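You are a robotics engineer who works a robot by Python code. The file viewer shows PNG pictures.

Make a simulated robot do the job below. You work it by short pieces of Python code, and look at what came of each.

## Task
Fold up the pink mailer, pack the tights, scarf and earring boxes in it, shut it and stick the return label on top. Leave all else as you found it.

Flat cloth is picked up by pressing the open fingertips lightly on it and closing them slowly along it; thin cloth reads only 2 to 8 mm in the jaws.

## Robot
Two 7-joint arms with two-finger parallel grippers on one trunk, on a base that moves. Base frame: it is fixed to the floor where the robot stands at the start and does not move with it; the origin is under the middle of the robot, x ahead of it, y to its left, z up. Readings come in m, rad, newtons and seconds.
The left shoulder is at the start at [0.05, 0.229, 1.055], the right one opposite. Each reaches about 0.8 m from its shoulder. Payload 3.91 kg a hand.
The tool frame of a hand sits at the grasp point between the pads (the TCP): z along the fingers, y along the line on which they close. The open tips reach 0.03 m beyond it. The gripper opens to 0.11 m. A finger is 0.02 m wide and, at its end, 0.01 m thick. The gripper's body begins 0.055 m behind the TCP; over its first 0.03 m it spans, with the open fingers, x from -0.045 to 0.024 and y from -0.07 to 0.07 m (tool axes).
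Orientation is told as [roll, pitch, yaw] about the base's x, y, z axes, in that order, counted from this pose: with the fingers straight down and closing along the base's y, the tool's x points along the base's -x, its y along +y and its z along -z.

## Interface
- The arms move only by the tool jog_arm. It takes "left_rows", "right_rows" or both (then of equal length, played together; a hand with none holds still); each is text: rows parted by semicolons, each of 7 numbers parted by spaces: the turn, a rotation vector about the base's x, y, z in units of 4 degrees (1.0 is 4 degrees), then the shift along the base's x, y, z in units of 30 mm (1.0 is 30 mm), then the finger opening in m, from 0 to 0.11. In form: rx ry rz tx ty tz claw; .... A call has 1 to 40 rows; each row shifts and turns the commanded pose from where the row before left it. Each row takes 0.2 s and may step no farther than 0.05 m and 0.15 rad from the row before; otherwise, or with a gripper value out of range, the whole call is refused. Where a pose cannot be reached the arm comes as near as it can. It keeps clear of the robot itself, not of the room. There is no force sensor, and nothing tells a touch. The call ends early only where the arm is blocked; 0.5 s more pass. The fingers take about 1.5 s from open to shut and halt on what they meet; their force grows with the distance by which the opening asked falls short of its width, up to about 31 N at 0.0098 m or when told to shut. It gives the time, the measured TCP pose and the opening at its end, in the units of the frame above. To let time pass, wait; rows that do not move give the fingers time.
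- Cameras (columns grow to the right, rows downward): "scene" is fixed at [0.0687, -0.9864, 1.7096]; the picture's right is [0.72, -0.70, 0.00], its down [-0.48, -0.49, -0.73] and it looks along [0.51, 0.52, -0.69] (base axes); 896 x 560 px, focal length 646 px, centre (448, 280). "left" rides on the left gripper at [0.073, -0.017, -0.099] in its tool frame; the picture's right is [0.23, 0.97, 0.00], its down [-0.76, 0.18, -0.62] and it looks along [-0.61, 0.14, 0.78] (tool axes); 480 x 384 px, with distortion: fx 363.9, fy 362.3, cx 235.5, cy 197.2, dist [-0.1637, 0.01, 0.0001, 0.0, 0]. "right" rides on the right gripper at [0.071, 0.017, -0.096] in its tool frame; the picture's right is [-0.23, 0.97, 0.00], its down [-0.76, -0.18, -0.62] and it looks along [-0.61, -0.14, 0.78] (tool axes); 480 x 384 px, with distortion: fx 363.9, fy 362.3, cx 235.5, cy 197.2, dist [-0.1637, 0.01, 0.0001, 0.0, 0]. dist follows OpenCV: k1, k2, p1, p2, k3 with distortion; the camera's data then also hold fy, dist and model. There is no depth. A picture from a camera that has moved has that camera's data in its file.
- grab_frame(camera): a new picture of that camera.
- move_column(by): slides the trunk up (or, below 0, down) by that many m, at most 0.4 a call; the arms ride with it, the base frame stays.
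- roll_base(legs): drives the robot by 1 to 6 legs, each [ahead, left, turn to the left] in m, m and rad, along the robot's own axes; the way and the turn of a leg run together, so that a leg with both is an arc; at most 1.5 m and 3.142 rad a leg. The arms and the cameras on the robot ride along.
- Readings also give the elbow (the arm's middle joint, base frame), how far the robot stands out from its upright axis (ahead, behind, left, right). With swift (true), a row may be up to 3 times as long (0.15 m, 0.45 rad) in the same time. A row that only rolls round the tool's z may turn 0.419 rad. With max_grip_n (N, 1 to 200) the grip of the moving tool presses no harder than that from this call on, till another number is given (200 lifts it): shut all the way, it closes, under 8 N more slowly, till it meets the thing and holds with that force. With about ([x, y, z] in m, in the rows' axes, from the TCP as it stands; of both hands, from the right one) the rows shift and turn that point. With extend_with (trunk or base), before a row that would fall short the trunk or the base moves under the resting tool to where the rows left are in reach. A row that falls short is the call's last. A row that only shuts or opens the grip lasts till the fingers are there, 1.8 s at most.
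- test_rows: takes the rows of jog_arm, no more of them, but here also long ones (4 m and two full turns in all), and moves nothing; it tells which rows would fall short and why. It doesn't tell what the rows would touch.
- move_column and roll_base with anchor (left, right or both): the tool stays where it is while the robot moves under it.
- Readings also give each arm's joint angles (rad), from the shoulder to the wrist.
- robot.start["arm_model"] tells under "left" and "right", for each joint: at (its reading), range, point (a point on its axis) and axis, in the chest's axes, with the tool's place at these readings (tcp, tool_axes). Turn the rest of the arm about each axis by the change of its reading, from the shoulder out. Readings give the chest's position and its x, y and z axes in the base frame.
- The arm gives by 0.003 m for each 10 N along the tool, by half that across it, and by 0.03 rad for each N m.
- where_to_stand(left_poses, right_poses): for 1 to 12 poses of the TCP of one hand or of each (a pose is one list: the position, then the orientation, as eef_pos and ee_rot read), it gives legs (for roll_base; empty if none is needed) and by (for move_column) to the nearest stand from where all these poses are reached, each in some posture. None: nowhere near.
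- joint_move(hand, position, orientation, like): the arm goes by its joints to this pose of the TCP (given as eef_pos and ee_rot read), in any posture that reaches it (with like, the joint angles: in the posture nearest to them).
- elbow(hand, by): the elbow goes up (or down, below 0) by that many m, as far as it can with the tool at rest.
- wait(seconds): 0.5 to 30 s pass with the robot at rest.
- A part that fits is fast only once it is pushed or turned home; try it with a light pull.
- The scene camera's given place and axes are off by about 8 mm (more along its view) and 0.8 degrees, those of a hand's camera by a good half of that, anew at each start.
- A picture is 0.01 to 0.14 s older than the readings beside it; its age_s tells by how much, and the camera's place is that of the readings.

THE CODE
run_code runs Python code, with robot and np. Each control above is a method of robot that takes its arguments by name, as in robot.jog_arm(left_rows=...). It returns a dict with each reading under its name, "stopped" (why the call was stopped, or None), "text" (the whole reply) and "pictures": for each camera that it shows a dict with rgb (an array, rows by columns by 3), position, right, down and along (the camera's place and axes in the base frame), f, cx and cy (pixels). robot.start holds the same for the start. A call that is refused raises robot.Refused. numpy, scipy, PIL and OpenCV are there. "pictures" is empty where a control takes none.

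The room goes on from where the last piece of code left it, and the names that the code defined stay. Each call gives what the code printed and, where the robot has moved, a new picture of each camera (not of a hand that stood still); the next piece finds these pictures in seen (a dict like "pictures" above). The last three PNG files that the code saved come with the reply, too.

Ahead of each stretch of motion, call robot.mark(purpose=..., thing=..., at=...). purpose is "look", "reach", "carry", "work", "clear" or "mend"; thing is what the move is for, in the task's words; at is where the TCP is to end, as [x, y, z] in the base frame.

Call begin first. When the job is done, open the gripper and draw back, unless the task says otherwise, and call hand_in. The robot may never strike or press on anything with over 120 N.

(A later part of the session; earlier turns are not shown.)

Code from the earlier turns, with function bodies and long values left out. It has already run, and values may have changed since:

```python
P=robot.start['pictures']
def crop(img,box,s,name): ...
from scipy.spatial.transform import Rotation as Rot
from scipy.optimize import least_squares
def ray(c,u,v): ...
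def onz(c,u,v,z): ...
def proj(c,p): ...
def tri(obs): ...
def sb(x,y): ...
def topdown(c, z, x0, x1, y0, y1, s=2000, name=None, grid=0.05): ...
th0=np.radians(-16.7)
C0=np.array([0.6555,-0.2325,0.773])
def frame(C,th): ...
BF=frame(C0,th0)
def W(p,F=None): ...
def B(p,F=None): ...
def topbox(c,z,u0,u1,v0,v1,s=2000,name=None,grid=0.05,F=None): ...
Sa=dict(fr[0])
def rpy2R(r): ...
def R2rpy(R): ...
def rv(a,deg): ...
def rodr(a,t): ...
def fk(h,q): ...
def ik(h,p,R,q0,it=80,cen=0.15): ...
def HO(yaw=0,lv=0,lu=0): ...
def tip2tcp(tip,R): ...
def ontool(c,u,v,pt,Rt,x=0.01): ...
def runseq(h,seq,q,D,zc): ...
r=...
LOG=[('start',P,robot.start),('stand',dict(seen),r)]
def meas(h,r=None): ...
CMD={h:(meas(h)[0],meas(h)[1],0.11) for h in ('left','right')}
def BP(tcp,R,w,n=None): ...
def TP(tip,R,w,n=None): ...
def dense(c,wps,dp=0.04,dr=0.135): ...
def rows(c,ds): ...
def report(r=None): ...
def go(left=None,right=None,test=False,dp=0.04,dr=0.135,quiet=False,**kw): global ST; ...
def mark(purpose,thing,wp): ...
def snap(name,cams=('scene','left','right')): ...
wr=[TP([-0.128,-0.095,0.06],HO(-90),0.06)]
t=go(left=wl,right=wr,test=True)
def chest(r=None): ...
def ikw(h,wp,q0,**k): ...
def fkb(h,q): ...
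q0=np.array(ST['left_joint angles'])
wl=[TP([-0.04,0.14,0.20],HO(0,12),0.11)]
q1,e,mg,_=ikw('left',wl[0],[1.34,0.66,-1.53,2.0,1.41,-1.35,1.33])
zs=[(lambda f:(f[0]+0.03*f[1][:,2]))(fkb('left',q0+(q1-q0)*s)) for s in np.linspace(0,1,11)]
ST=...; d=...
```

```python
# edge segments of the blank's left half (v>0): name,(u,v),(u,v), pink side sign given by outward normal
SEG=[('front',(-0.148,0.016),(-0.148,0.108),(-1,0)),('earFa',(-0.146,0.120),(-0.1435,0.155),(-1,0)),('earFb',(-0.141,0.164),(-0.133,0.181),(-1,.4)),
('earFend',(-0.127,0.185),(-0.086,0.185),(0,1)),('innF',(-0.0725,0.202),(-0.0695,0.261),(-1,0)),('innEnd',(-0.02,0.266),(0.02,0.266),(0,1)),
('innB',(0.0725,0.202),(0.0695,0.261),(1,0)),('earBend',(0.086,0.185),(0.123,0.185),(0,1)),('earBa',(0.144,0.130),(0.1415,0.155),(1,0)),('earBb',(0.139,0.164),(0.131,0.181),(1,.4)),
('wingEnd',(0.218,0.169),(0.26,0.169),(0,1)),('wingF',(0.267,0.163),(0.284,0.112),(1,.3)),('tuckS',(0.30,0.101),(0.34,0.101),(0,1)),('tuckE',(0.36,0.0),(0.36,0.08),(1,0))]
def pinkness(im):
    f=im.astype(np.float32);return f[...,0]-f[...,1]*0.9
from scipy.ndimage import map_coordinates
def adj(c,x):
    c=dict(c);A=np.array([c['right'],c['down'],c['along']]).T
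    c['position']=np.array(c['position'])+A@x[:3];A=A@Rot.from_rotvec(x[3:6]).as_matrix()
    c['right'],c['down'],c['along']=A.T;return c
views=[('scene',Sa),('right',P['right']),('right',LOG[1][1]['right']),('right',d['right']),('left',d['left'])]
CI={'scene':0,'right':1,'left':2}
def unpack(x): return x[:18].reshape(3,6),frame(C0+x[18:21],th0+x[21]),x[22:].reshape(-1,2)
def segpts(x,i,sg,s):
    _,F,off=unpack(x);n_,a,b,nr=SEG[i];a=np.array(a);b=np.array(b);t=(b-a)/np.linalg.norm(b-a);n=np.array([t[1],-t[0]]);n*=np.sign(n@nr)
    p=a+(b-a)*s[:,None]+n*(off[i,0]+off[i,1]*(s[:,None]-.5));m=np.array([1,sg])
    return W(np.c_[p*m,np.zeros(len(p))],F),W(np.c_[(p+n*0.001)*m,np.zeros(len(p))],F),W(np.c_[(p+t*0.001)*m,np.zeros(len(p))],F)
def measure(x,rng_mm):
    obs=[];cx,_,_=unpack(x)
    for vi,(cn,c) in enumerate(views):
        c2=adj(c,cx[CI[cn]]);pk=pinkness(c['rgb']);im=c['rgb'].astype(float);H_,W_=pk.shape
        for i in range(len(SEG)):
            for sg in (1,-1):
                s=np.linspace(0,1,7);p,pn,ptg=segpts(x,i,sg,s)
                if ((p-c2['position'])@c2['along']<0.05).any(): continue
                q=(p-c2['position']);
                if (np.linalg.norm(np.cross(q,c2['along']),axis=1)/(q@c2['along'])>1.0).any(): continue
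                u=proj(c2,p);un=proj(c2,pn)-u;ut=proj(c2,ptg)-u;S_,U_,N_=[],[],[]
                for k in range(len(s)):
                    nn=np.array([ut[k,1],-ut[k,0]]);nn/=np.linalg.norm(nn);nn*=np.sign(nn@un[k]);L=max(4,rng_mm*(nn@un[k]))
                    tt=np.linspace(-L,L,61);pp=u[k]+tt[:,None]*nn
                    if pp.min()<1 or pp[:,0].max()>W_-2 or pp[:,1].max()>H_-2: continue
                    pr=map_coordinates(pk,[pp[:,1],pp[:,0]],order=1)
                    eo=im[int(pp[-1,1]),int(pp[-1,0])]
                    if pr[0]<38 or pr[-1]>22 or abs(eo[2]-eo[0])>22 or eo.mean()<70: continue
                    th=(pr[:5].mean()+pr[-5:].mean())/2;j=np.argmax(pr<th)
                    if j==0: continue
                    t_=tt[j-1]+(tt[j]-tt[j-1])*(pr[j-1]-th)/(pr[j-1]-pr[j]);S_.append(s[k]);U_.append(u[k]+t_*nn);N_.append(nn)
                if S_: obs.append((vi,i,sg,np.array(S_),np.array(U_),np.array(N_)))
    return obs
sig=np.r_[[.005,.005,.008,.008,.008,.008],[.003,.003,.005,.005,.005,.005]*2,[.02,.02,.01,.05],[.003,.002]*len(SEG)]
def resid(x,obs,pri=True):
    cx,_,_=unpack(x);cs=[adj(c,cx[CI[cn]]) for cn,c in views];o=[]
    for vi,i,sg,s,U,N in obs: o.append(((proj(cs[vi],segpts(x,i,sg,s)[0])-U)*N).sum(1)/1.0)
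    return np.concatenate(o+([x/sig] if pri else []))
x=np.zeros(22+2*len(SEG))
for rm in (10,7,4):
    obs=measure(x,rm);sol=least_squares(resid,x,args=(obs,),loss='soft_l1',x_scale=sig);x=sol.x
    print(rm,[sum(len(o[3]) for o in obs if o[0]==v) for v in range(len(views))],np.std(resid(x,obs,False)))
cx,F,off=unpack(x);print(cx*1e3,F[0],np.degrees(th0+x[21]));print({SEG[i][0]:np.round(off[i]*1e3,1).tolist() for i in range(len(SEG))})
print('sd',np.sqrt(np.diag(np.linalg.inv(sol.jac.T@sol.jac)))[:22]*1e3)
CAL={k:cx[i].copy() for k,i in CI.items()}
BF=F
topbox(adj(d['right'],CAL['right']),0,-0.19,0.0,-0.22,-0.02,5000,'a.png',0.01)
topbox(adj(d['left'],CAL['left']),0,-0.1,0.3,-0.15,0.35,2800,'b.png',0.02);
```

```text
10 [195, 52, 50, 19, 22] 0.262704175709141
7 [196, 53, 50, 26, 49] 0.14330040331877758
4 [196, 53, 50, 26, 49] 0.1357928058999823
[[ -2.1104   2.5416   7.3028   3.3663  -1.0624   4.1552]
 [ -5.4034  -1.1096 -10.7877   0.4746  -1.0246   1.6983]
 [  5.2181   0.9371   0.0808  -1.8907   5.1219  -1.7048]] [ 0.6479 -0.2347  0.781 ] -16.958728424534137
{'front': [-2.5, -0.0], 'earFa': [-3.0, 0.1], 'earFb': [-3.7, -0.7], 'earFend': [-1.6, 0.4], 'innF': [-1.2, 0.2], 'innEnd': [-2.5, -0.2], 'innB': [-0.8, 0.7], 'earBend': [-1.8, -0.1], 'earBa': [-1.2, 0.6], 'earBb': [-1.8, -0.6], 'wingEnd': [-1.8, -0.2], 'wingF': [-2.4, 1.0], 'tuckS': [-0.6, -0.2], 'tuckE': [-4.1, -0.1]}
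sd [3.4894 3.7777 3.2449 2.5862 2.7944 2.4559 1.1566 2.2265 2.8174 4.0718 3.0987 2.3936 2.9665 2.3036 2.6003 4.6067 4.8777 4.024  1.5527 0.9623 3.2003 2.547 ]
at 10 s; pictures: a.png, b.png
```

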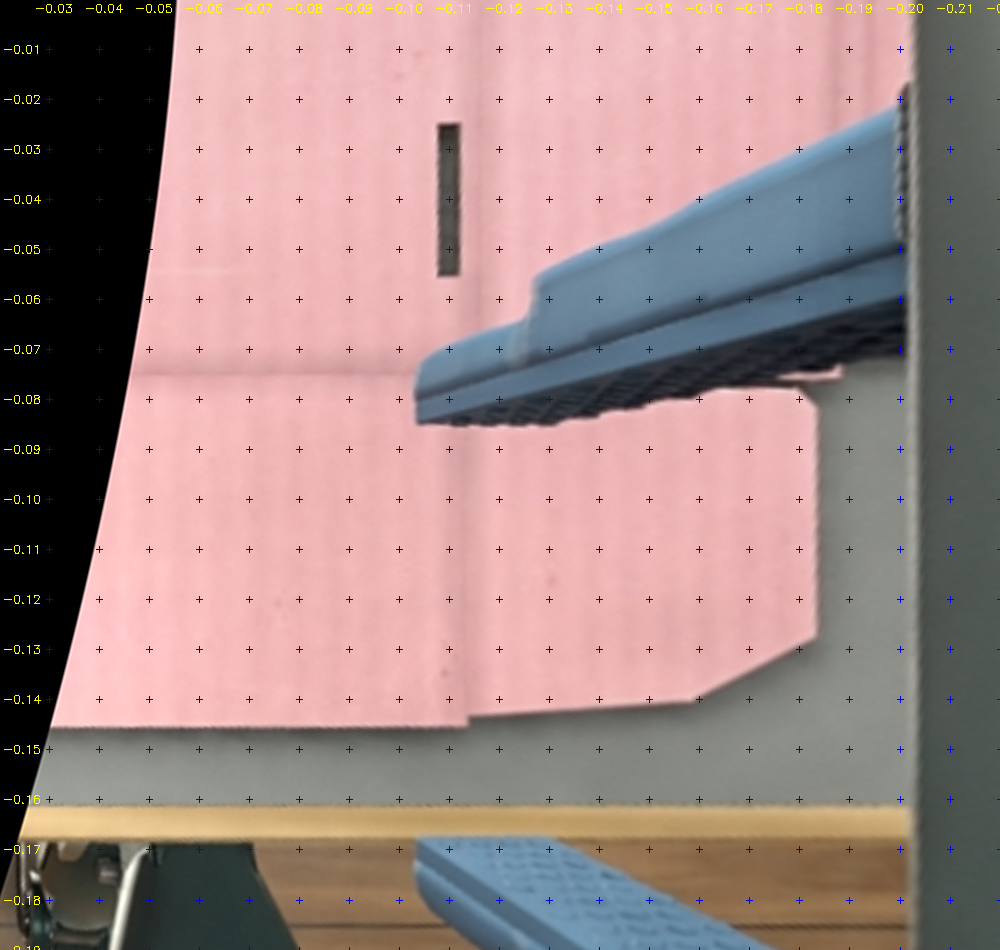

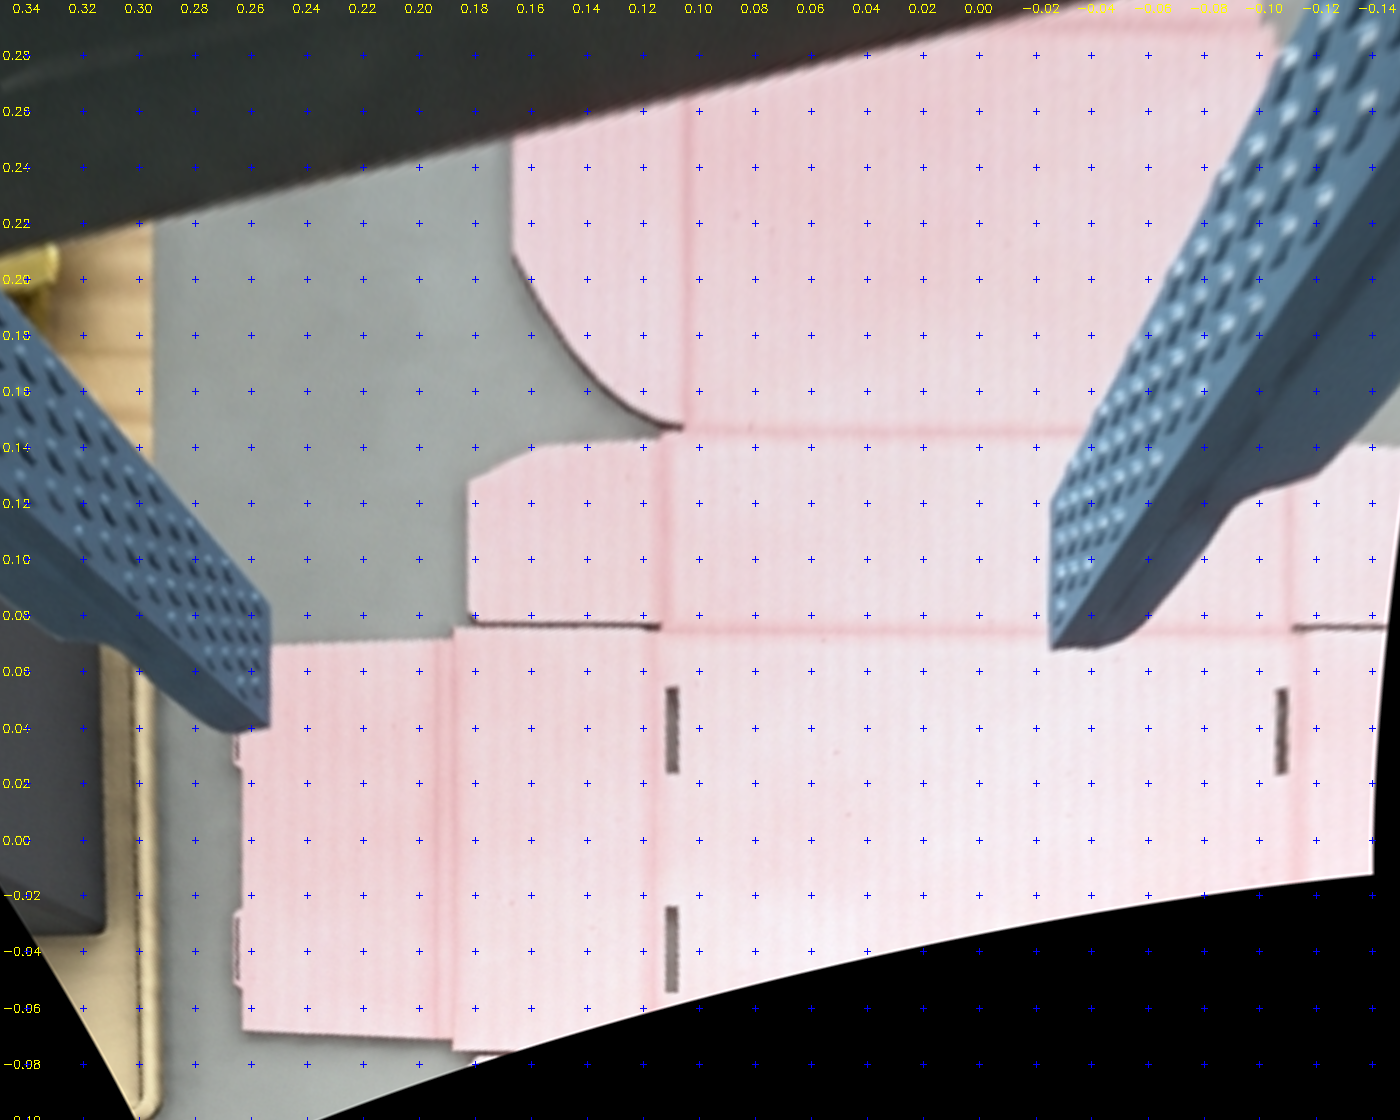

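```python
wl=[TP([-0.008,0.08,0.05],HO(0,12),0.0),TP([-0.005,0.075,0.012],HO(0,12),0.0,2),TP([-0.005,0.075,-0.002],HO(0,12),0.0,3)]
t=go(left=wl,test=True)
if t.get('every row is in reach'):
    mark('reach','pink mailer floor panel',wl[-1])
    go(left=wl)
print(t)
```

```text
9 rows: every row is in reach
{'stopped': None, 'text': 'every row is in reach', 'every row is in reach': '', 'pictures': {}}
at 10 s; pictures: scene
```

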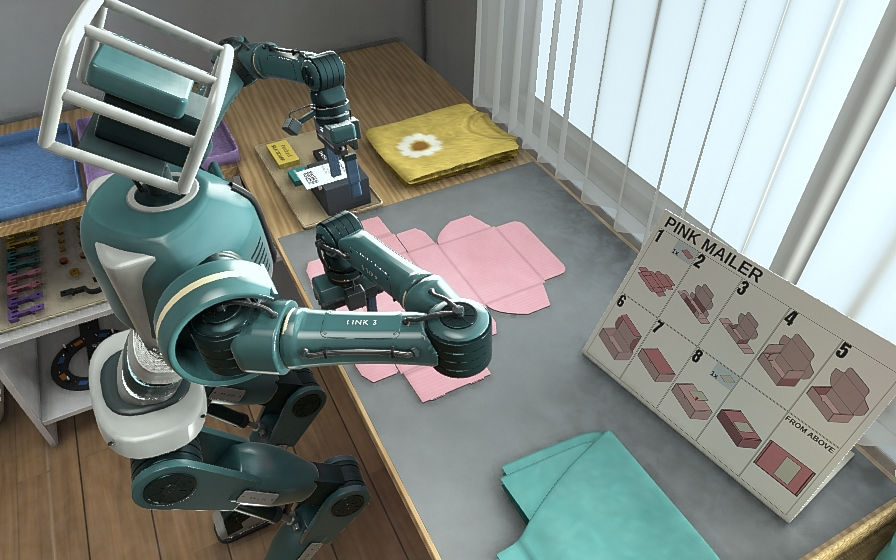

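```python
def ok(**k): return go(test=True,**k)['text'].startswith('every row is in reach')
mark('reach','pink mailer floor panel',wl[-1])
go(left=wl)
```

```text
left  tcp [-0.0051  0.0805  0.0314] tip [-0.0051  0.0743  0.0021] w 0.0000 dev mm [-0.1 -0.7  4.1] deg [-0.   0.  -0.1] q [ 1.52  0.65 -1.7   2.04  1.49 -1.24  1.38]
right tcp [-0.1224 -0.0903  0.0808] tip [-0.1224 -0.0905  0.0508] w 0.0597 dev mm [-1.5  0.9 -1.2] deg [-0.3 -0.1  0.1] q [ 1.61  0.62 -1.63  2.44 -1.58  1.53  0.26]
t 11.9 chest z 1.056 stopped None
at 12 s; pictures: scene, left
```

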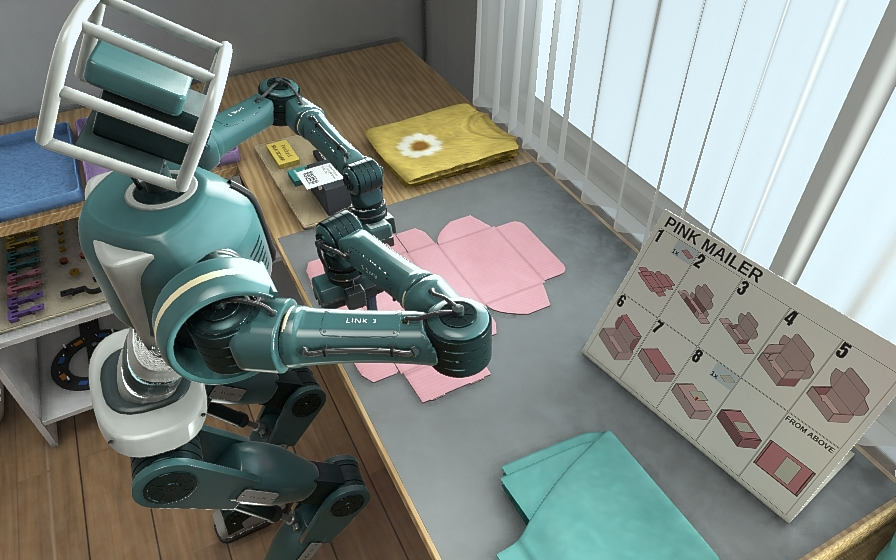

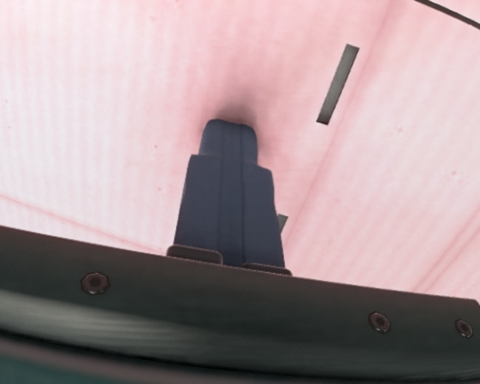

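```python
def FP(pt,R,w,side,n=None,wc=None):
    tcp=np.asarray(pt,float)-0.03*R[:,2]-side*w/2*R[:,1]
    return BP(tcp,R,w if wc is None else wc,n)
def fpos(h,side):
    p,R,w=meas(h);return B(p+0.03*R[:,2]+side*w/2*R[:,1])
Rf=HO(-90,0,3.5)
wr=[FP([-0.1495,-0.092,0.010],Rf,0.06,-1,2),FP([-0.1495,-0.092,-0.001],Rf,0.06,-1,3)]
if ok(right=wr):
    mark('reach','pink mailer front wall',wr[-1])
    go(right=wr);print(fpos('right',-1),fpos('right',1))
    d=snap('frontEL0');crop(d['right']['rgb'],(100,60,400,280),4,'a.png')
```

```text
5 rows: every row is in reach
left  tcp [-0.005   0.0804  0.0314] tip [-0.005   0.0742  0.0021] w 0.0000 dev mm [-0.  -0.8  4.1] deg [-0.   0.  -0.1] q [ 1.52  0.65 -1.7   2.04  1.49 -1.24  1.38]
right tcp [-0.1222 -0.0912  0.031 ] tip [-0.1204 -0.0913  0.0011] w 0.0598 dev mm [-0.8  0.8  0.3] deg [-0.1  0.2  0.2] q [ 1.51  0.61 -1.76  2.46 -1.83  1.49  0.31]
t 13.2 chest z 1.0559 stopped None
[-0.1503 -0.0913 -0.0006] [-0.0906 -0.0912  0.0028]
at 13 s; pictures: scene, right, a.png
```

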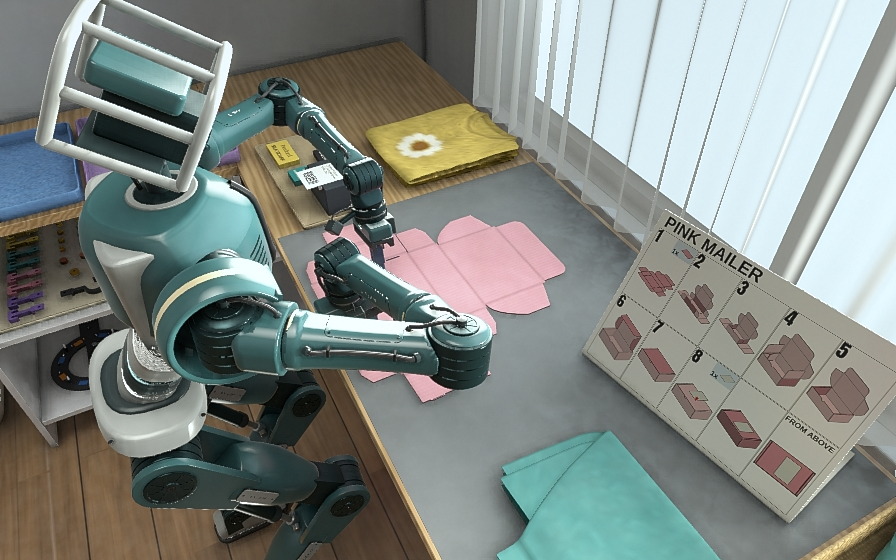

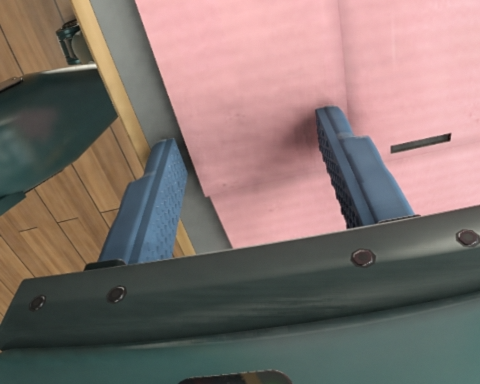

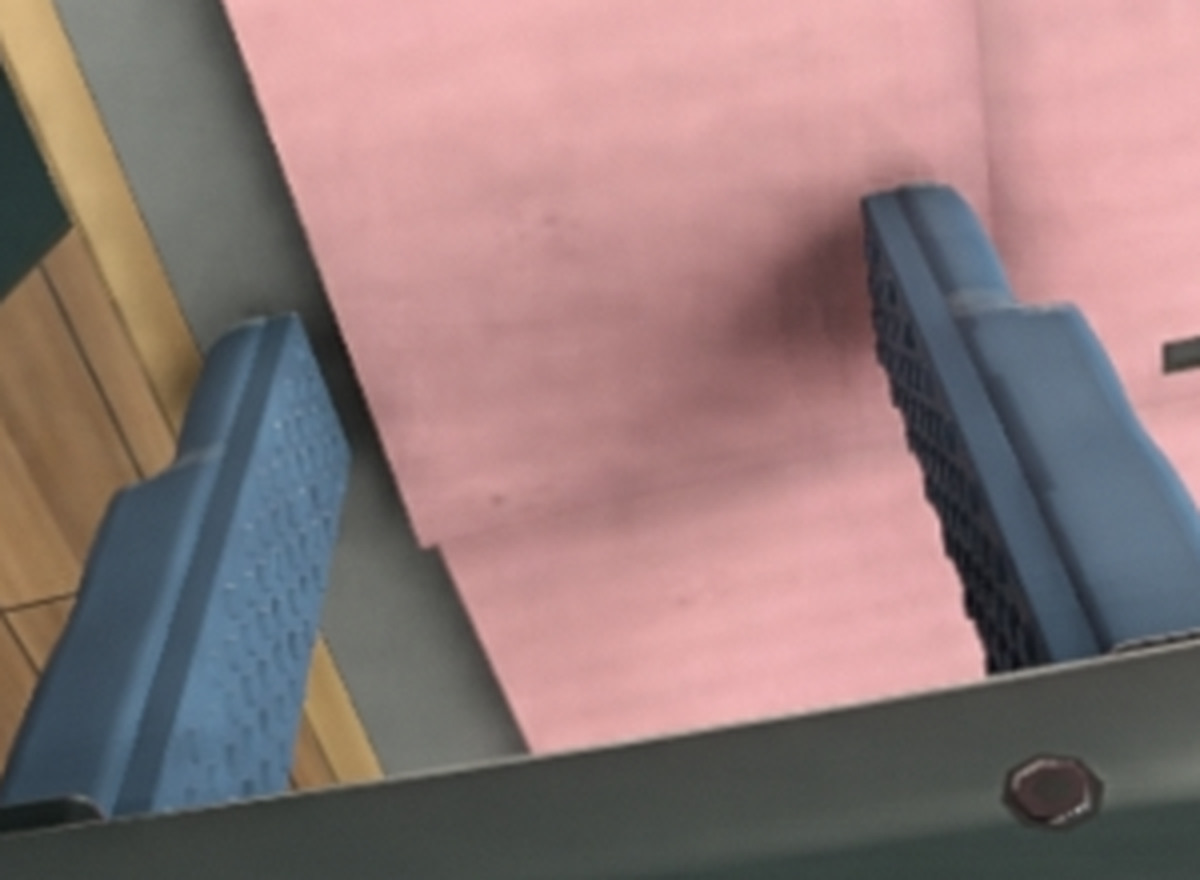

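```python
def grip(h,w,n=1,**kw):
    c=CMD[h];return go(**{h:[(c[0],c[1],w,n)]},**kw)
mark('work','pink mailer front wall',CMD['right'])
grip('right',0.036,max_grip_n=5)
print(fpos('right',-1),fpos('right',1))
d=snap('frontEL1');crop(d['right']['rgb'],(100,60,400,280),4,'a.png')
```

```text
left  tcp [-0.0047  0.0795  0.0319] tip [-0.0045  0.0732  0.0026] w 0.0000 dev mm [ 0.3 -1.7  4.6] deg [-0.  -0.2 -0.1] q [ 1.52  0.65 -1.7   2.04  1.49 -1.24  1.38]
right tcp [-0.1238 -0.0913  0.0315] tip [-0.1223 -0.0914  0.0016] w 0.0425 dev mm [-2.4  0.7  0.8] deg [-0.2  0.6  0.3] q [ 1.51  0.6  -1.76  2.45 -1.83  1.49  0.3 ]
t 18.3 chest z 1.0558 stopped None
[-0.1435 -0.0915  0.0005] [-0.1011 -0.0913  0.0027]
at 19 s; pictures: scene, right, a.png
```

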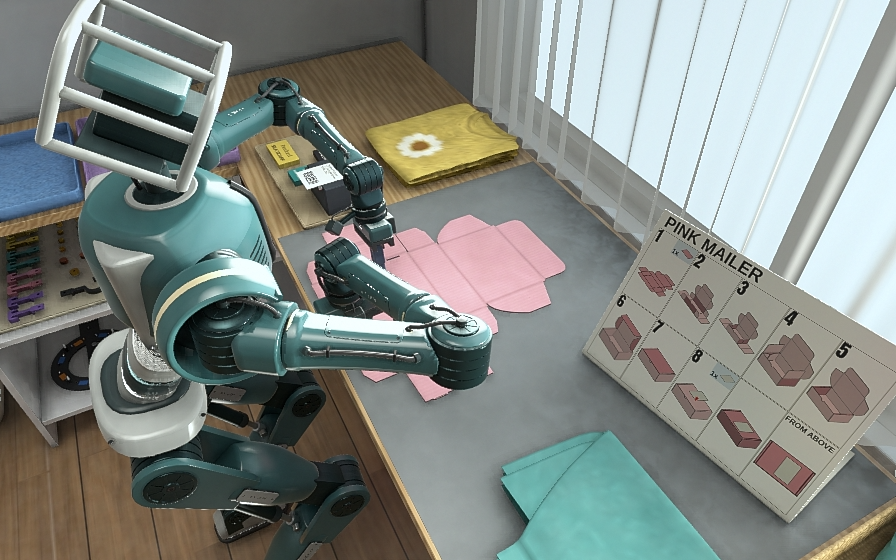

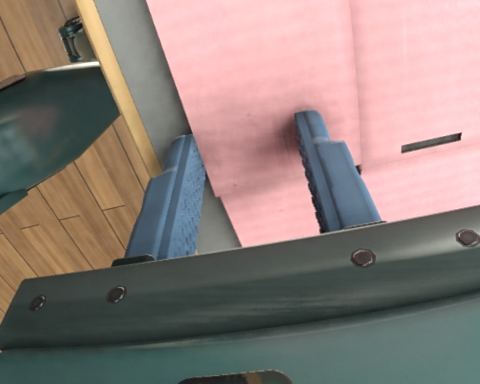

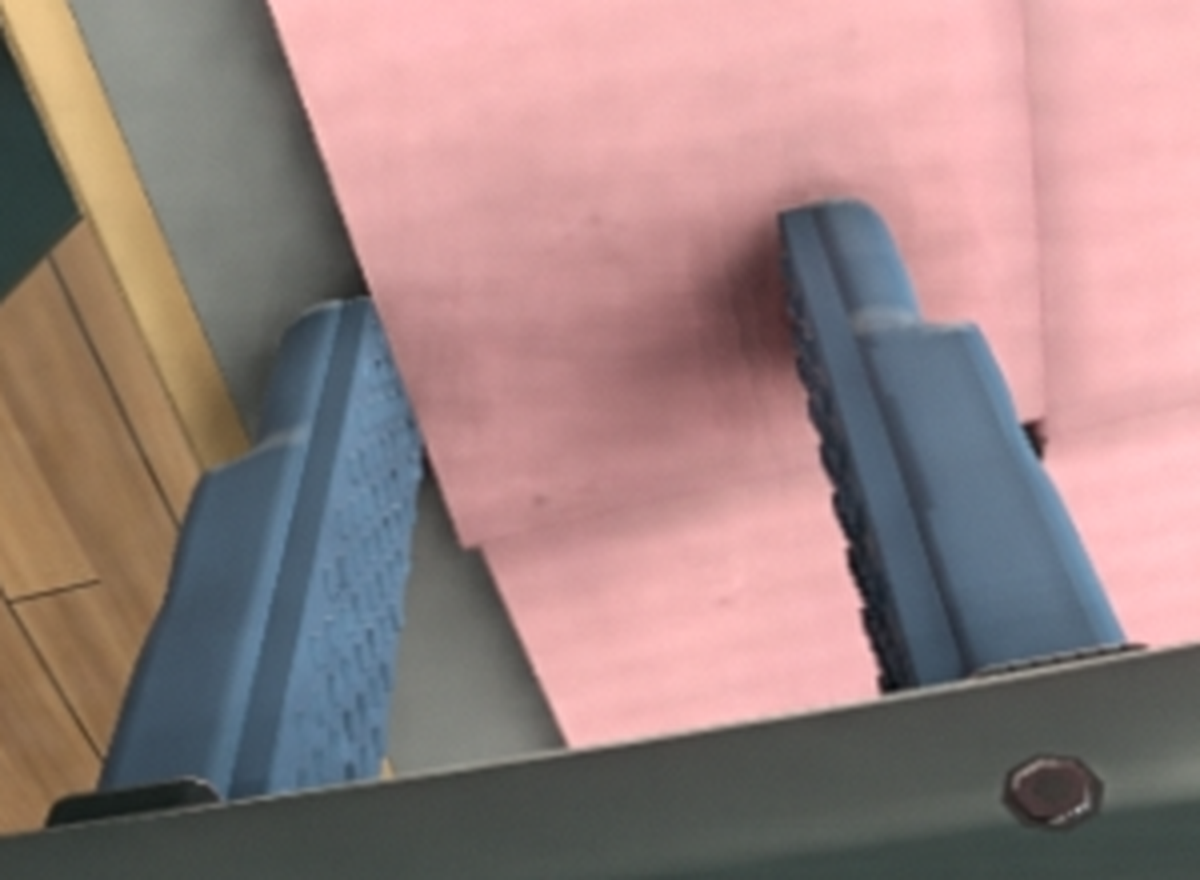

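```python
hu=-0.0733;Lw=0.0705
wr=[]
for a in (4,10,18,28,38,48):
    t=np.radians(a);wr.append(FP([hu-Lw*np.cos(t),-0.092,-0.001+Lw*np.sin(t)],Rf,0.0425,-1,1,0.034))
def outer_pt(a,r,off=0.0015):   # point on the outside of a wall folded by a degrees; returns (inward, up) from the hinge
    t=np.radians(a);return -r*np.cos(t)-off*np.sin(t), r*np.sin(t)-off*np.cos(t)
for a,r_ in ((60,0.065),(72,0.060),(84,0.057),(95,0.055),(105,0.055)):
    du,dz=outer_pt(a,r_);wr.append(FP([hu+du,-0.092,dz],Rf,0.034,-1,1))
if ok(right=wr):
    mark('work','pink mailer front wall',wr[-1])
    go(right=wr,max_grip_n=2.5);print(fpos('right',-1),fpos('right',1))
    d=snap('front105')
```

```text
11 rows: every row is in reach
left  tcp [-0.0046  0.0795  0.0319] tip [-0.0045  0.0733  0.0026] w 0.0000 dev mm [ 0.4 -1.7  4.6] deg [-0.  -0.2 -0.1] q [ 1.52  0.65 -1.7   2.04  1.49 -1.24  1.38]
right tcp [-0.0442 -0.092   0.0827] tip [-0.0423 -0.0918  0.0528] w 0.0338 dev mm [ 1.2  0.  -1.8] deg [ 0.3 -0.1  0.1] q [ 1.6   0.65 -1.62  2.24 -1.63  1.53  0.02]
t 23.1 chest z 1.0558 stopped None
[-0.0591 -0.0919  0.0517] [-0.0254 -0.0918  0.0539]
at 23 s; pictures: scene, right
```

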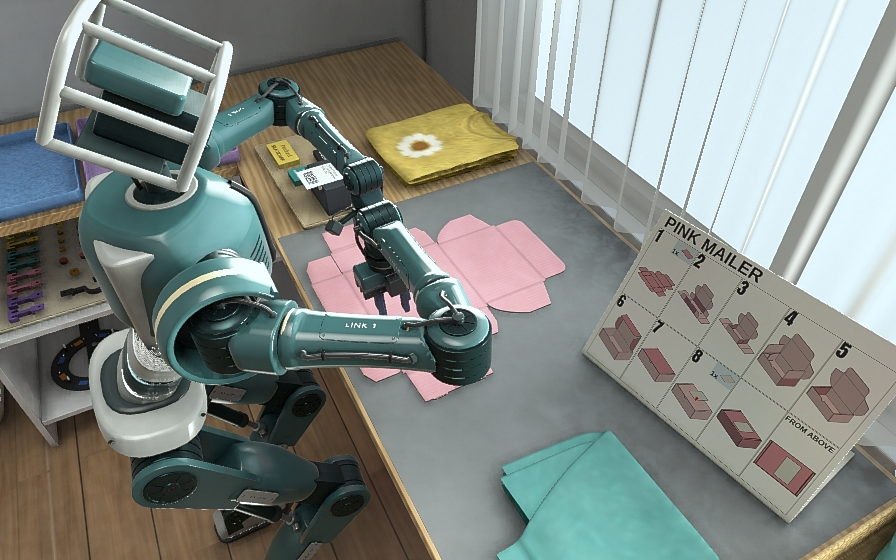

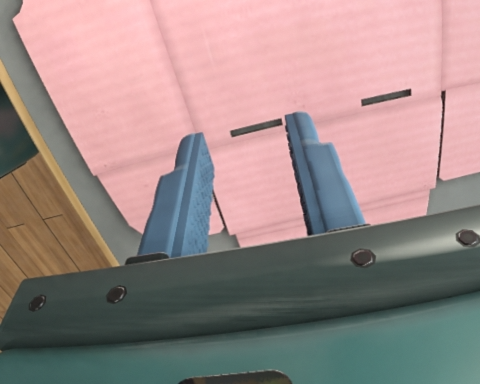

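```python
X0=x.copy()
def cam(d,cn): return adj(d[cn],CAL[cn])
def fitpose(vs,x0,use=None):
    global views
    views=vs;xx=x0.copy()
    for rm in (10,5,4):
        obs=[o for o in measure(xx,rm) if use is None or SEG[o[1]][0] in use]
        def f(y):
            z=xx.copy();z[[18,19,21]]=y;return resid(z,obs,False)
        s=least_squares(f,xx[[18,19,21]],loss='soft_l1',x_scale=0.001);xx[[18,19,21]]=s.x
    F=unpack(xx)[1];print('shift',B(F[0]),'turn',np.degrees(xx[21]-X0[21]),'rms',np.std(s.fun),len(s.fun))
    return xx,obs
LG={n:dd for n,dd,_ in LOG}
for n in ('frontEL0','frontEL1','front105'):
    x1,obs=fitpose([('scene',LG[n]['scene'])],X0)
F1=unpack(x1)[1]
topbox(cam(LG['front105'],'right'),0,-0.18,0.0,-0.2,0.02,5000,'a.png',0.01,F=F1)
topbox(cam(LG['frontEL1'],'right'),0,-0.18,0.0,-0.2,0.02,5000,'b.png',0.01,F=F1);
```

```text
shift [ 0.0002 -0.0001  0.    ] turn 0.00883251397426833 rms 0.1223810308028223 135
shift [0.0023 0.0001 0.    ] turn 0.6951045460790737 rms 0.20883604834534567 139
shift [0.0024 0.0003 0.    ] turn 0.6913329645823555 rms 0.20824454721535685 148
at 23 s; pictures: a.png, b.png
```

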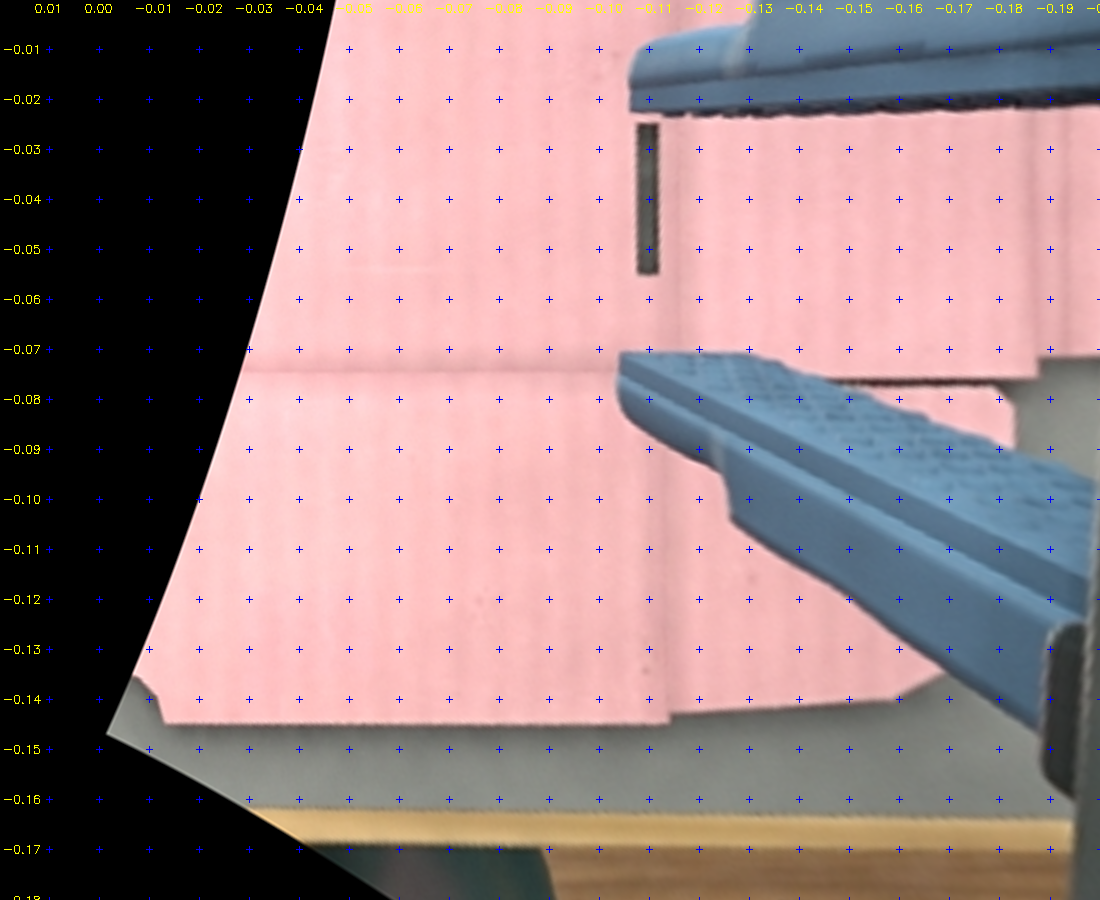

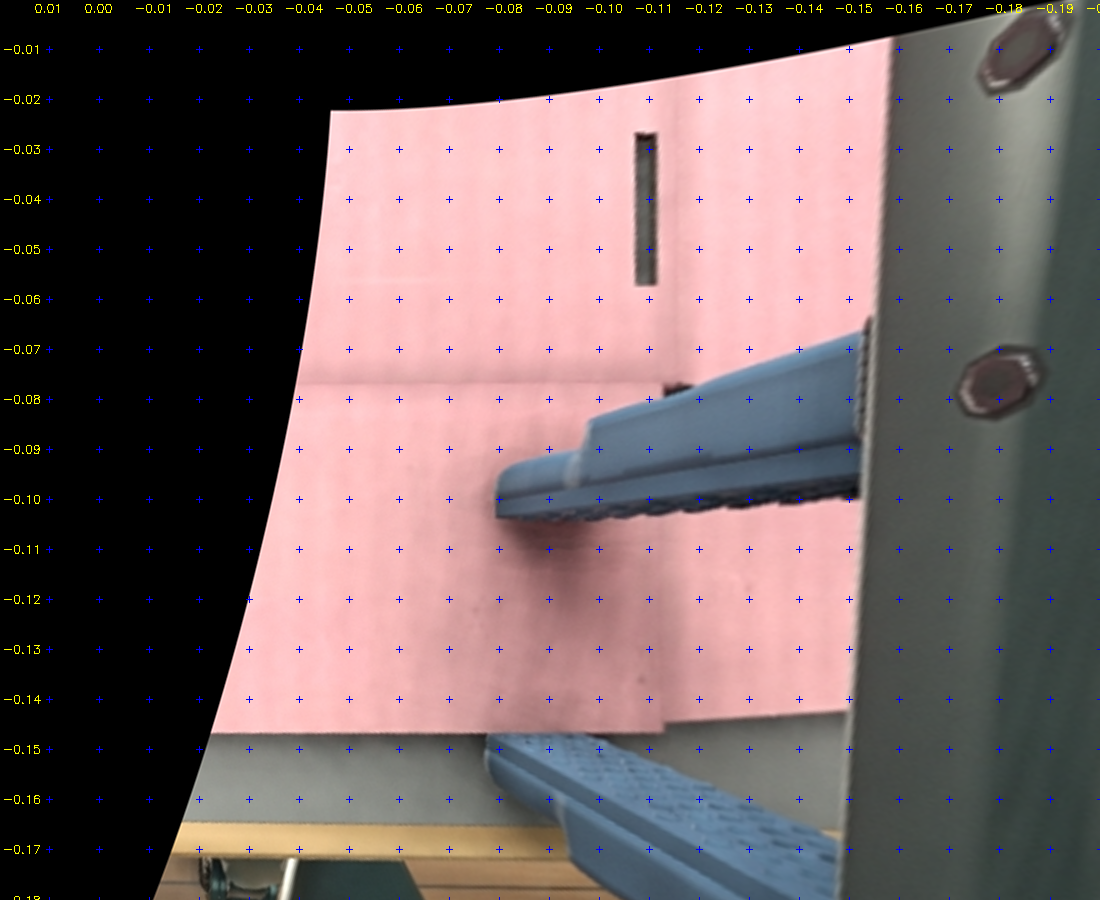

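```python
BF=F1
c=CMD['left'];wl=[(c[0]+[0,0,-0.0025],c[1],0.0,3)]
Rf=HO(-90,0,1.5)
wr=[FP([-0.135,-0.088,0.03],Rf,0.10,-1,3),FP([-0.149,-0.088,0.010],Rf,0.10,-1,2),FP([-0.149,-0.088,-0.0003],Rf,0.10,-1,3)]
mark('mend','pink mailer front wall',wr[-1])
go(right=wr,left=wl,max_grip_n=200);print(fpos('right',-1),fpos('right',1))
grip('right',0.075,max_grip_n=4);print(fpos('right',-1),fpos('right',1))
d=snap('frontEL2');crop(d['right']['rgb'],(60,80,260,260),5,'a.png')
```

```text
left  tcp [-0.006   0.0793  0.0316] tip [-0.0061  0.0731  0.0023] w 0.0000 dev mm [ 0.4 -1.7  6.8] deg [ 0.  -0.  -0.1] q [ 1.51  0.65 -1.7   2.04  1.49 -1.24  1.38]
right tcp [-0.0993 -0.0879  0.0303] tip [-0.0986 -0.0879  0.0003] w 0.1004 dev mm [ 0.5  0.1 -0.7] deg [-0.1  0.  -0.1] q [ 1.5   0.62 -1.73  2.36 -1.78  1.47  0.18]
t 24.9 chest z 1.0559 stopped None
[-0.1487 -0.0878 -0.001 ] [-0.0484 -0.088   0.0017]
left  tcp [-0.006   0.0799  0.0319] tip [-0.006   0.0736  0.0026] w 0.0000 dev mm [ 0.5 -1.2  7.1] deg [-0.1 -0.2 -0. ] q [ 1.51  0.65 -1.7   2.04  1.49 -1.24  1.38]
right tcp [-0.1002 -0.0893  0.0302] tip [-0.0995 -0.0893  0.0002] w 0.0869 dev mm [-0.4 -1.3 -0.8] deg [-0.1  0.2  0.4] q [ 1.5   0.62 -1.73  2.36 -1.77  1.48  0.17]
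t 30.1 chest z 1.0559 stopped None
[-0.143  -0.0896 -0.0007] [-0.0561 -0.0891  0.0012]
at 30 s; pictures: scene, right, a.png
```

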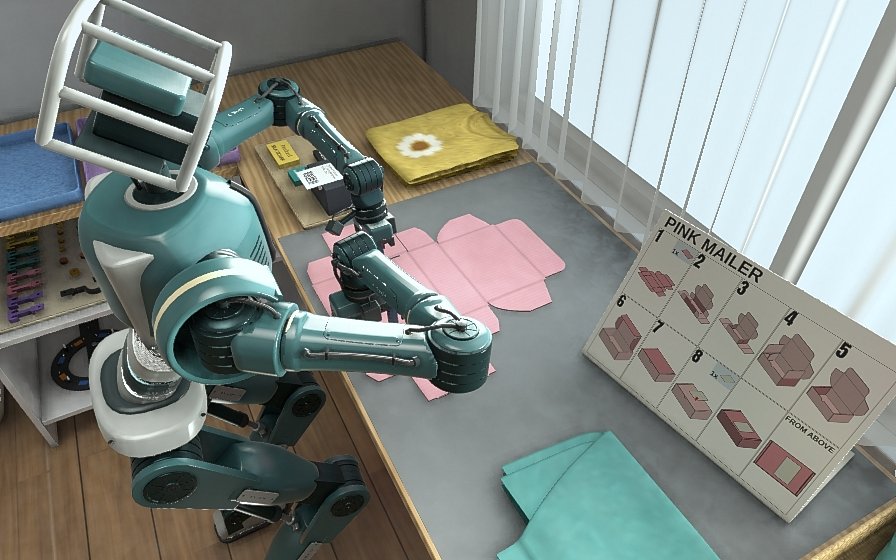

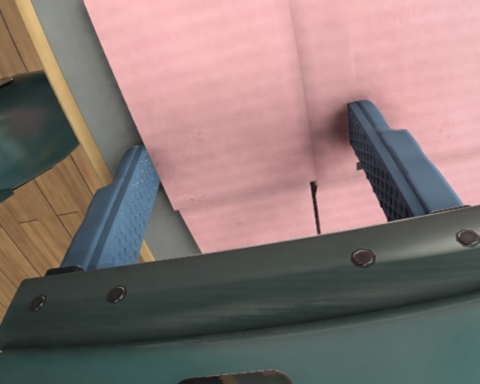

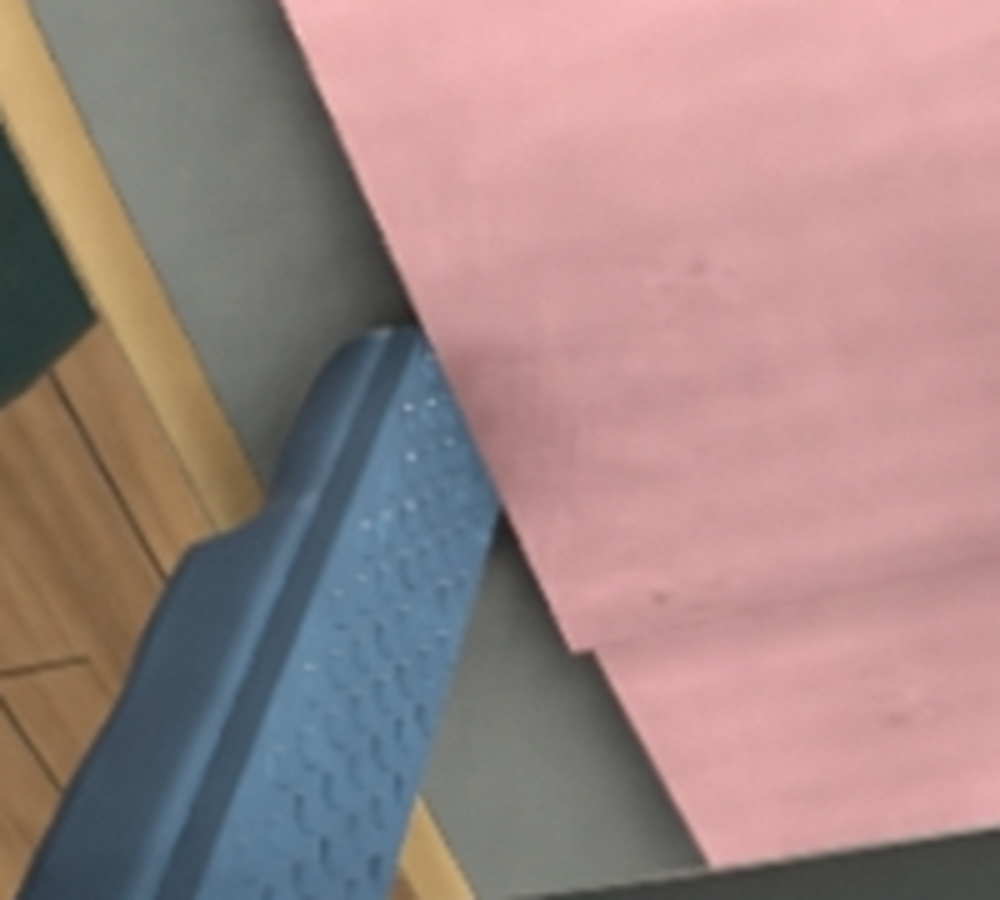

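```python
hu=-0.1432+Lw;w0=0.0869
wr=[FP([hu-Lw,-0.088,-0.0025],Rf,w0,-1,1,0.075)]
for a in (2,6,12,20,28):
    t=np.radians(a);wr.append(FP([hu-Lw*np.cos(t),-0.088,-0.001+Lw*np.sin(t)],Rf,w0,-1,1,0.075))
mark('work','pink mailer front wall',wr[-1])
go(right=wr);print(fpos('right',-1),fpos('right',1))
d=snap('front28')
```

```text
left  tcp [-0.0057  0.0797  0.0319] tip [-0.0057  0.0734  0.0026] w 0.0000 dev mm [ 0.7 -1.3  7.1] deg [-0.1 -0.2 -0. ] q [ 1.51  0.65 -1.7   2.04  1.49 -1.24  1.38]
right tcp [-0.0931 -0.0887  0.0613] tip [-0.0923 -0.0887  0.0313] w 0.0764 dev mm [-0.8 -0.7 -1.9] deg [-0.1 -0.  -0.1] q [ 1.56  0.63 -1.66  2.35 -1.67  1.52  0.15]
t 32.0 chest z 1.0559 stopped None
[-0.1304 -0.0886  0.0303] [-0.0541 -0.0888  0.0324]
at 32 s; pictures: scene, right
```

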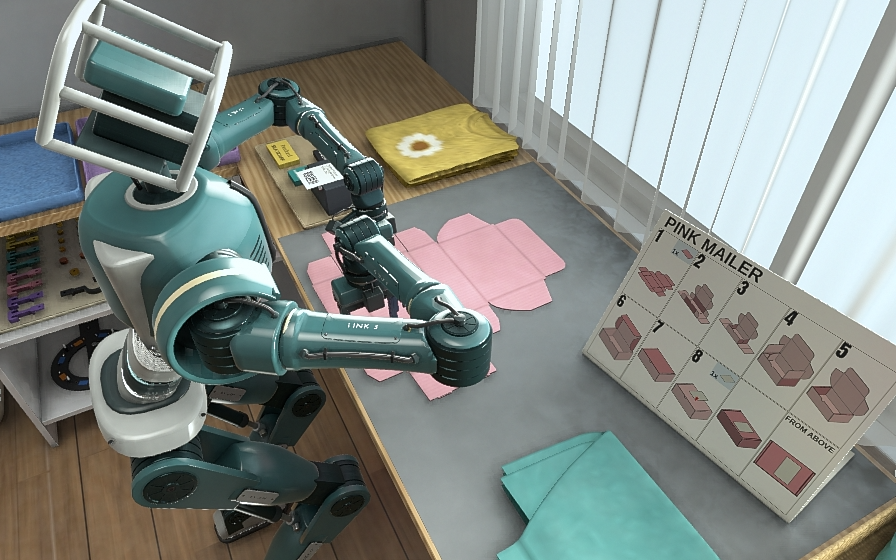

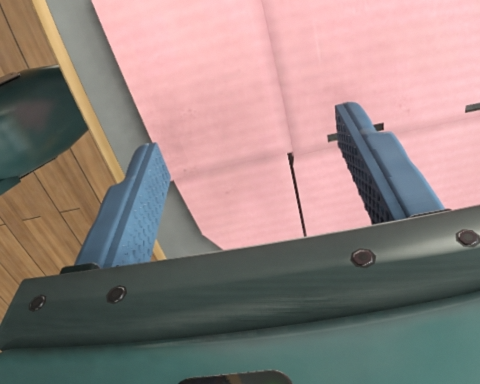

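```python
LG={n:dd for n,dd,_ in LOG}
for n in ('frontEL2','front28'):
    x2,obs=fitpose([('scene',LG[n]['scene'])],x1,use=[s[0] for s in SEG[4:]])
    obs=measure(x2,4)
    print([(SEG[o[1]][0],o[2],round(float(resid(x2,[o],False).mean()),2)) for o in obs])
F2=unpack(x2)[1]
topbox(cam(LG['front28'],'right'),0,-0.18,0.0,-0.2,0.02,5000,'a.png',0.01,F=F2)
crop(LG['front28']['scene']['rgb'],(290,195,590,415),4,'b.png')
```

```text
shift [ 0.002  -0.0004  0.    ] turn 1.440834012414293 rms 0.2507629236055626 108
[('front', 1, 0.07), ('earFa', 1, 0.12), ('earFb', 1, 0.02), ('earFb', -1, 0.18), ('earFend', 1, -0.04), ('earFend', -1, 0.46), ('innF', 1, -0.04), ('innF', -1, -0.06), ('innEnd', 1, 2.32), ('innB', -1, -0.25), ('earBend', 1, -0.05), ('earBend', -1, 0.14), ('earBa', 1, -0.12), ('earBa', -1, -0.09), ('earBb', 1, -0.06), ('earBb', -1, 0.03), ('wingEnd', 1, 0.04), ('wingEnd', -1, 0.04), ('wingF', 1, 0.03), ('wingF', -1, 0.06), ('tuckS', 1, 0.03), ('tuckS', -1, -0.04), ('tuckE', 1, 0.09), ('tuckE', -1, 0.06)]
shift [ 0.0028 -0.0004  0.    ] turn 1.7798854509770838 rms 0.12018098872260666 108
[('front', 1, 0.06), ('earFa', 1, 0.17), ('earFa', -1, -0.02), ('earFb', 1, -0.04), ('earFb', -1, 0.24), ('earFend', 1, -0.03), ('earFend', -1, 0.33), ('innF', 1, -0.05), ('innF', -1, -0.04), ('innB', -1, -0.2), ('earBend', 1, 0.03), ('earBend', -1, 0.1), ('earBa', 1, -0.13), ('earBa', -1, -0.07), ('earBb', 1, 0.0), ('earBb', -1, 0.0), ('wingEnd', 1, 0.01), ('wingEnd', -1, 0.03), ('wingF', 1, -0.0), ('wingF', -1, 0.05), ('tuckS', 1, 0.06), ('tuckS', -1, -0.0), ('tuckE', 1, 0.08), ('tuckE', -1, 0.06)]
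at 32 s; pictures: a.png, b.png
```

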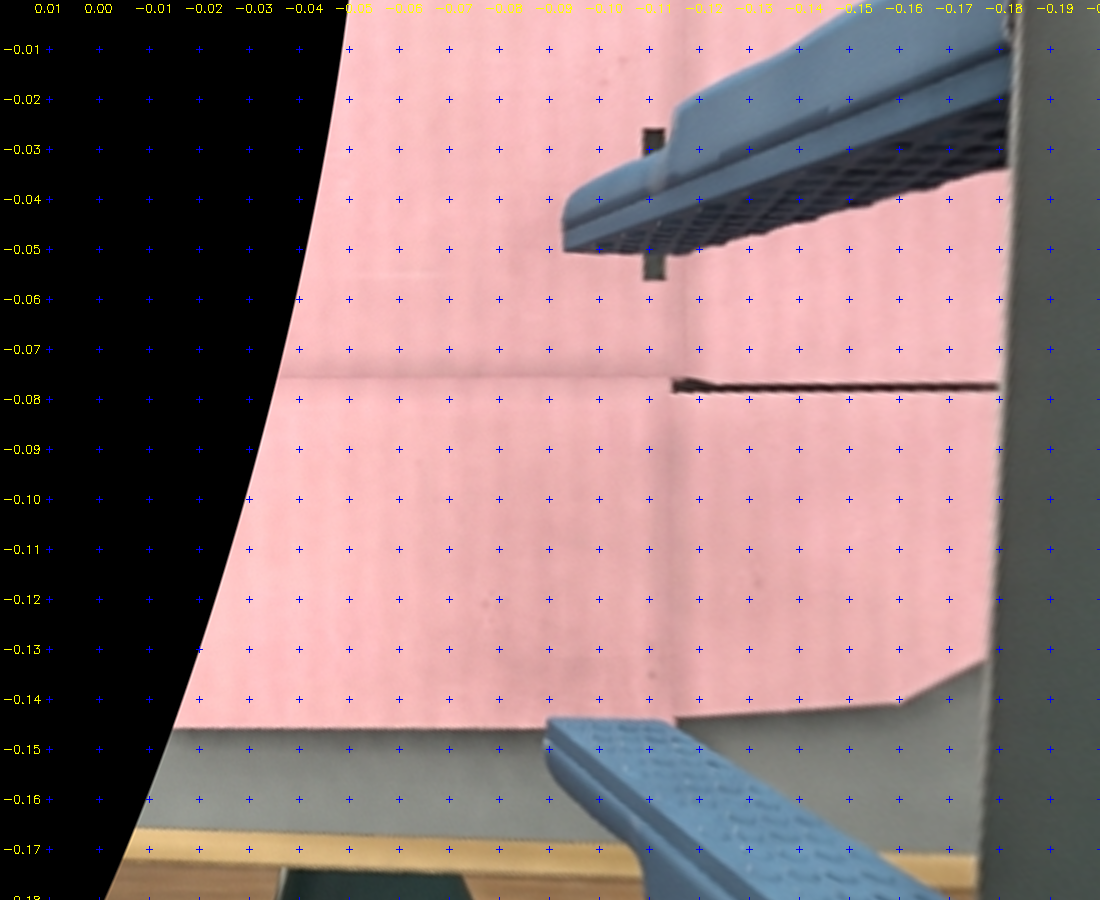

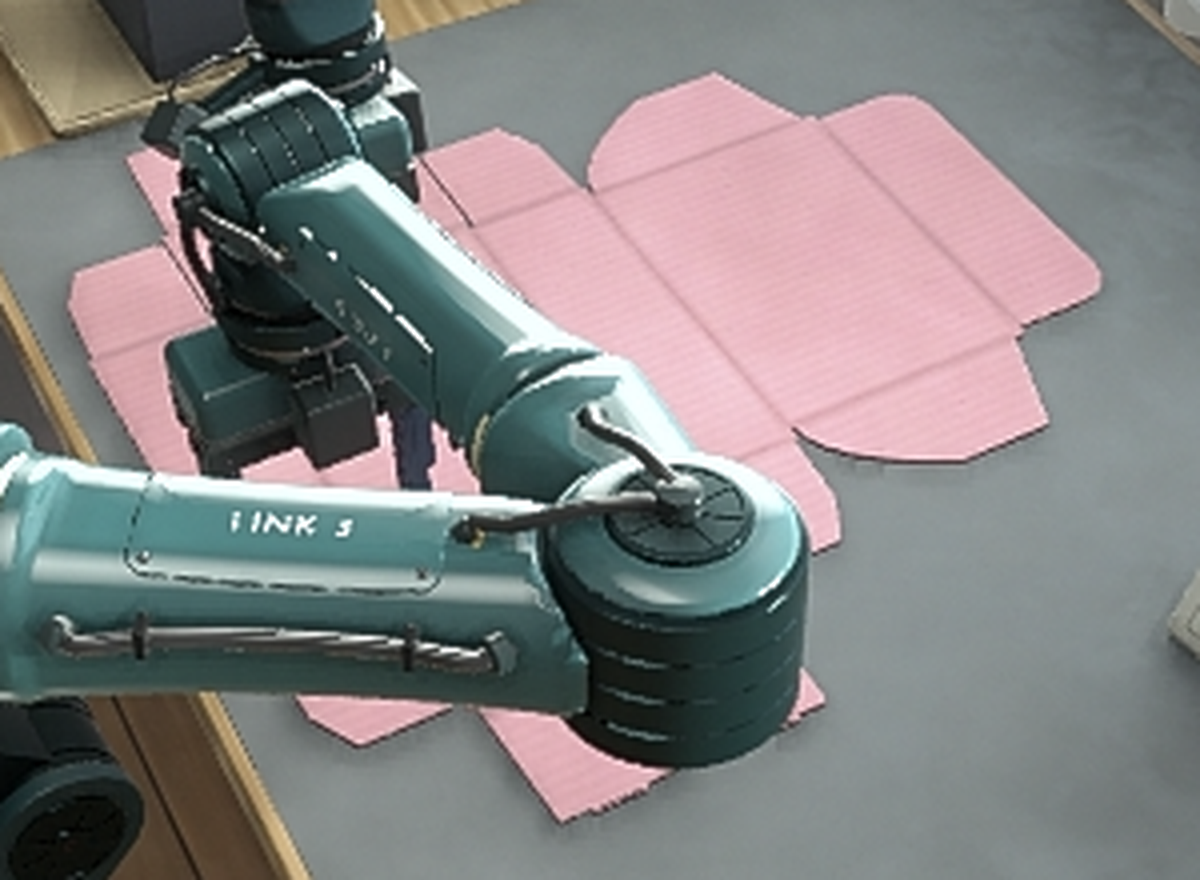

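```python
BF=F2
c=CMD['left']
mark('carry','pink mailer',(c[0]+BF[1]@[-0.043,0,0.003],))
ST=robot.roll_base(legs=[[-0.055,0,0]],anchor='left');print(ST['text'])
CMD['right']=(meas('right')[0],meas('right')[1],0.075)
report()
```

```text
time: 34.2
left_eef_pos: [0.667, -0.157, 0.813]
left_ee_rot: [-0.212, -0.006, -0.297]
left_width: 0.0
left_joint angles: [1.501, 0.593, -1.67, 1.822, 1.55, -1.251, 1.21]
left_elbow: [0.6441, 0.1757, 1.0339]
right_eef_pos: [0.4834, -0.2791, 0.8427]
right_ee_rot: [0.026, 0.002, -1.858]
right_width: 0.0743
right_joint angles: [1.56, 0.634, -1.658, 2.353, -1.67, 1.513, 0.152]
right_elbow: [0.4208, -0.57, 1.0508]
trunk travel left (down, up): [-0.276, 0.227]
robot x, y, heading: [0.2307, -0.1027, -0.283]
stands out: [0.479, 0.295, 0.445, 0.456]
chest position: [0.2302, -0.1033, 1.0577]
chest axes: [[0.9594, -0.282, 0.0008], [0.282, 0.9594, 0.0001], [-0.0008, 0.0001, 1.0]]
left  tcp [-0.0071  0.0802  0.032 ] tip [-0.0071  0.0739  0.0027] w 0.0000 dev mm [ 0.6 -1.4  7.2] deg [-0.2 -0.3 -0.1] q [ 1.5   0.59 -1.67  1.82  1.55 -1.25  1.21]
right tcp [-0.1523 -0.0857  0.0617] tip [-0.1515 -0.0856  0.0317] w 0.0743 dev mm [0. 0. 0.] deg [0. 0. 0.] q [ 1.56  0.63 -1.66  2.35 -1.67  1.51  0.15]
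t 34.2 chest z 1.0577 stopped None
at 34 s; pictures: scene, right
```

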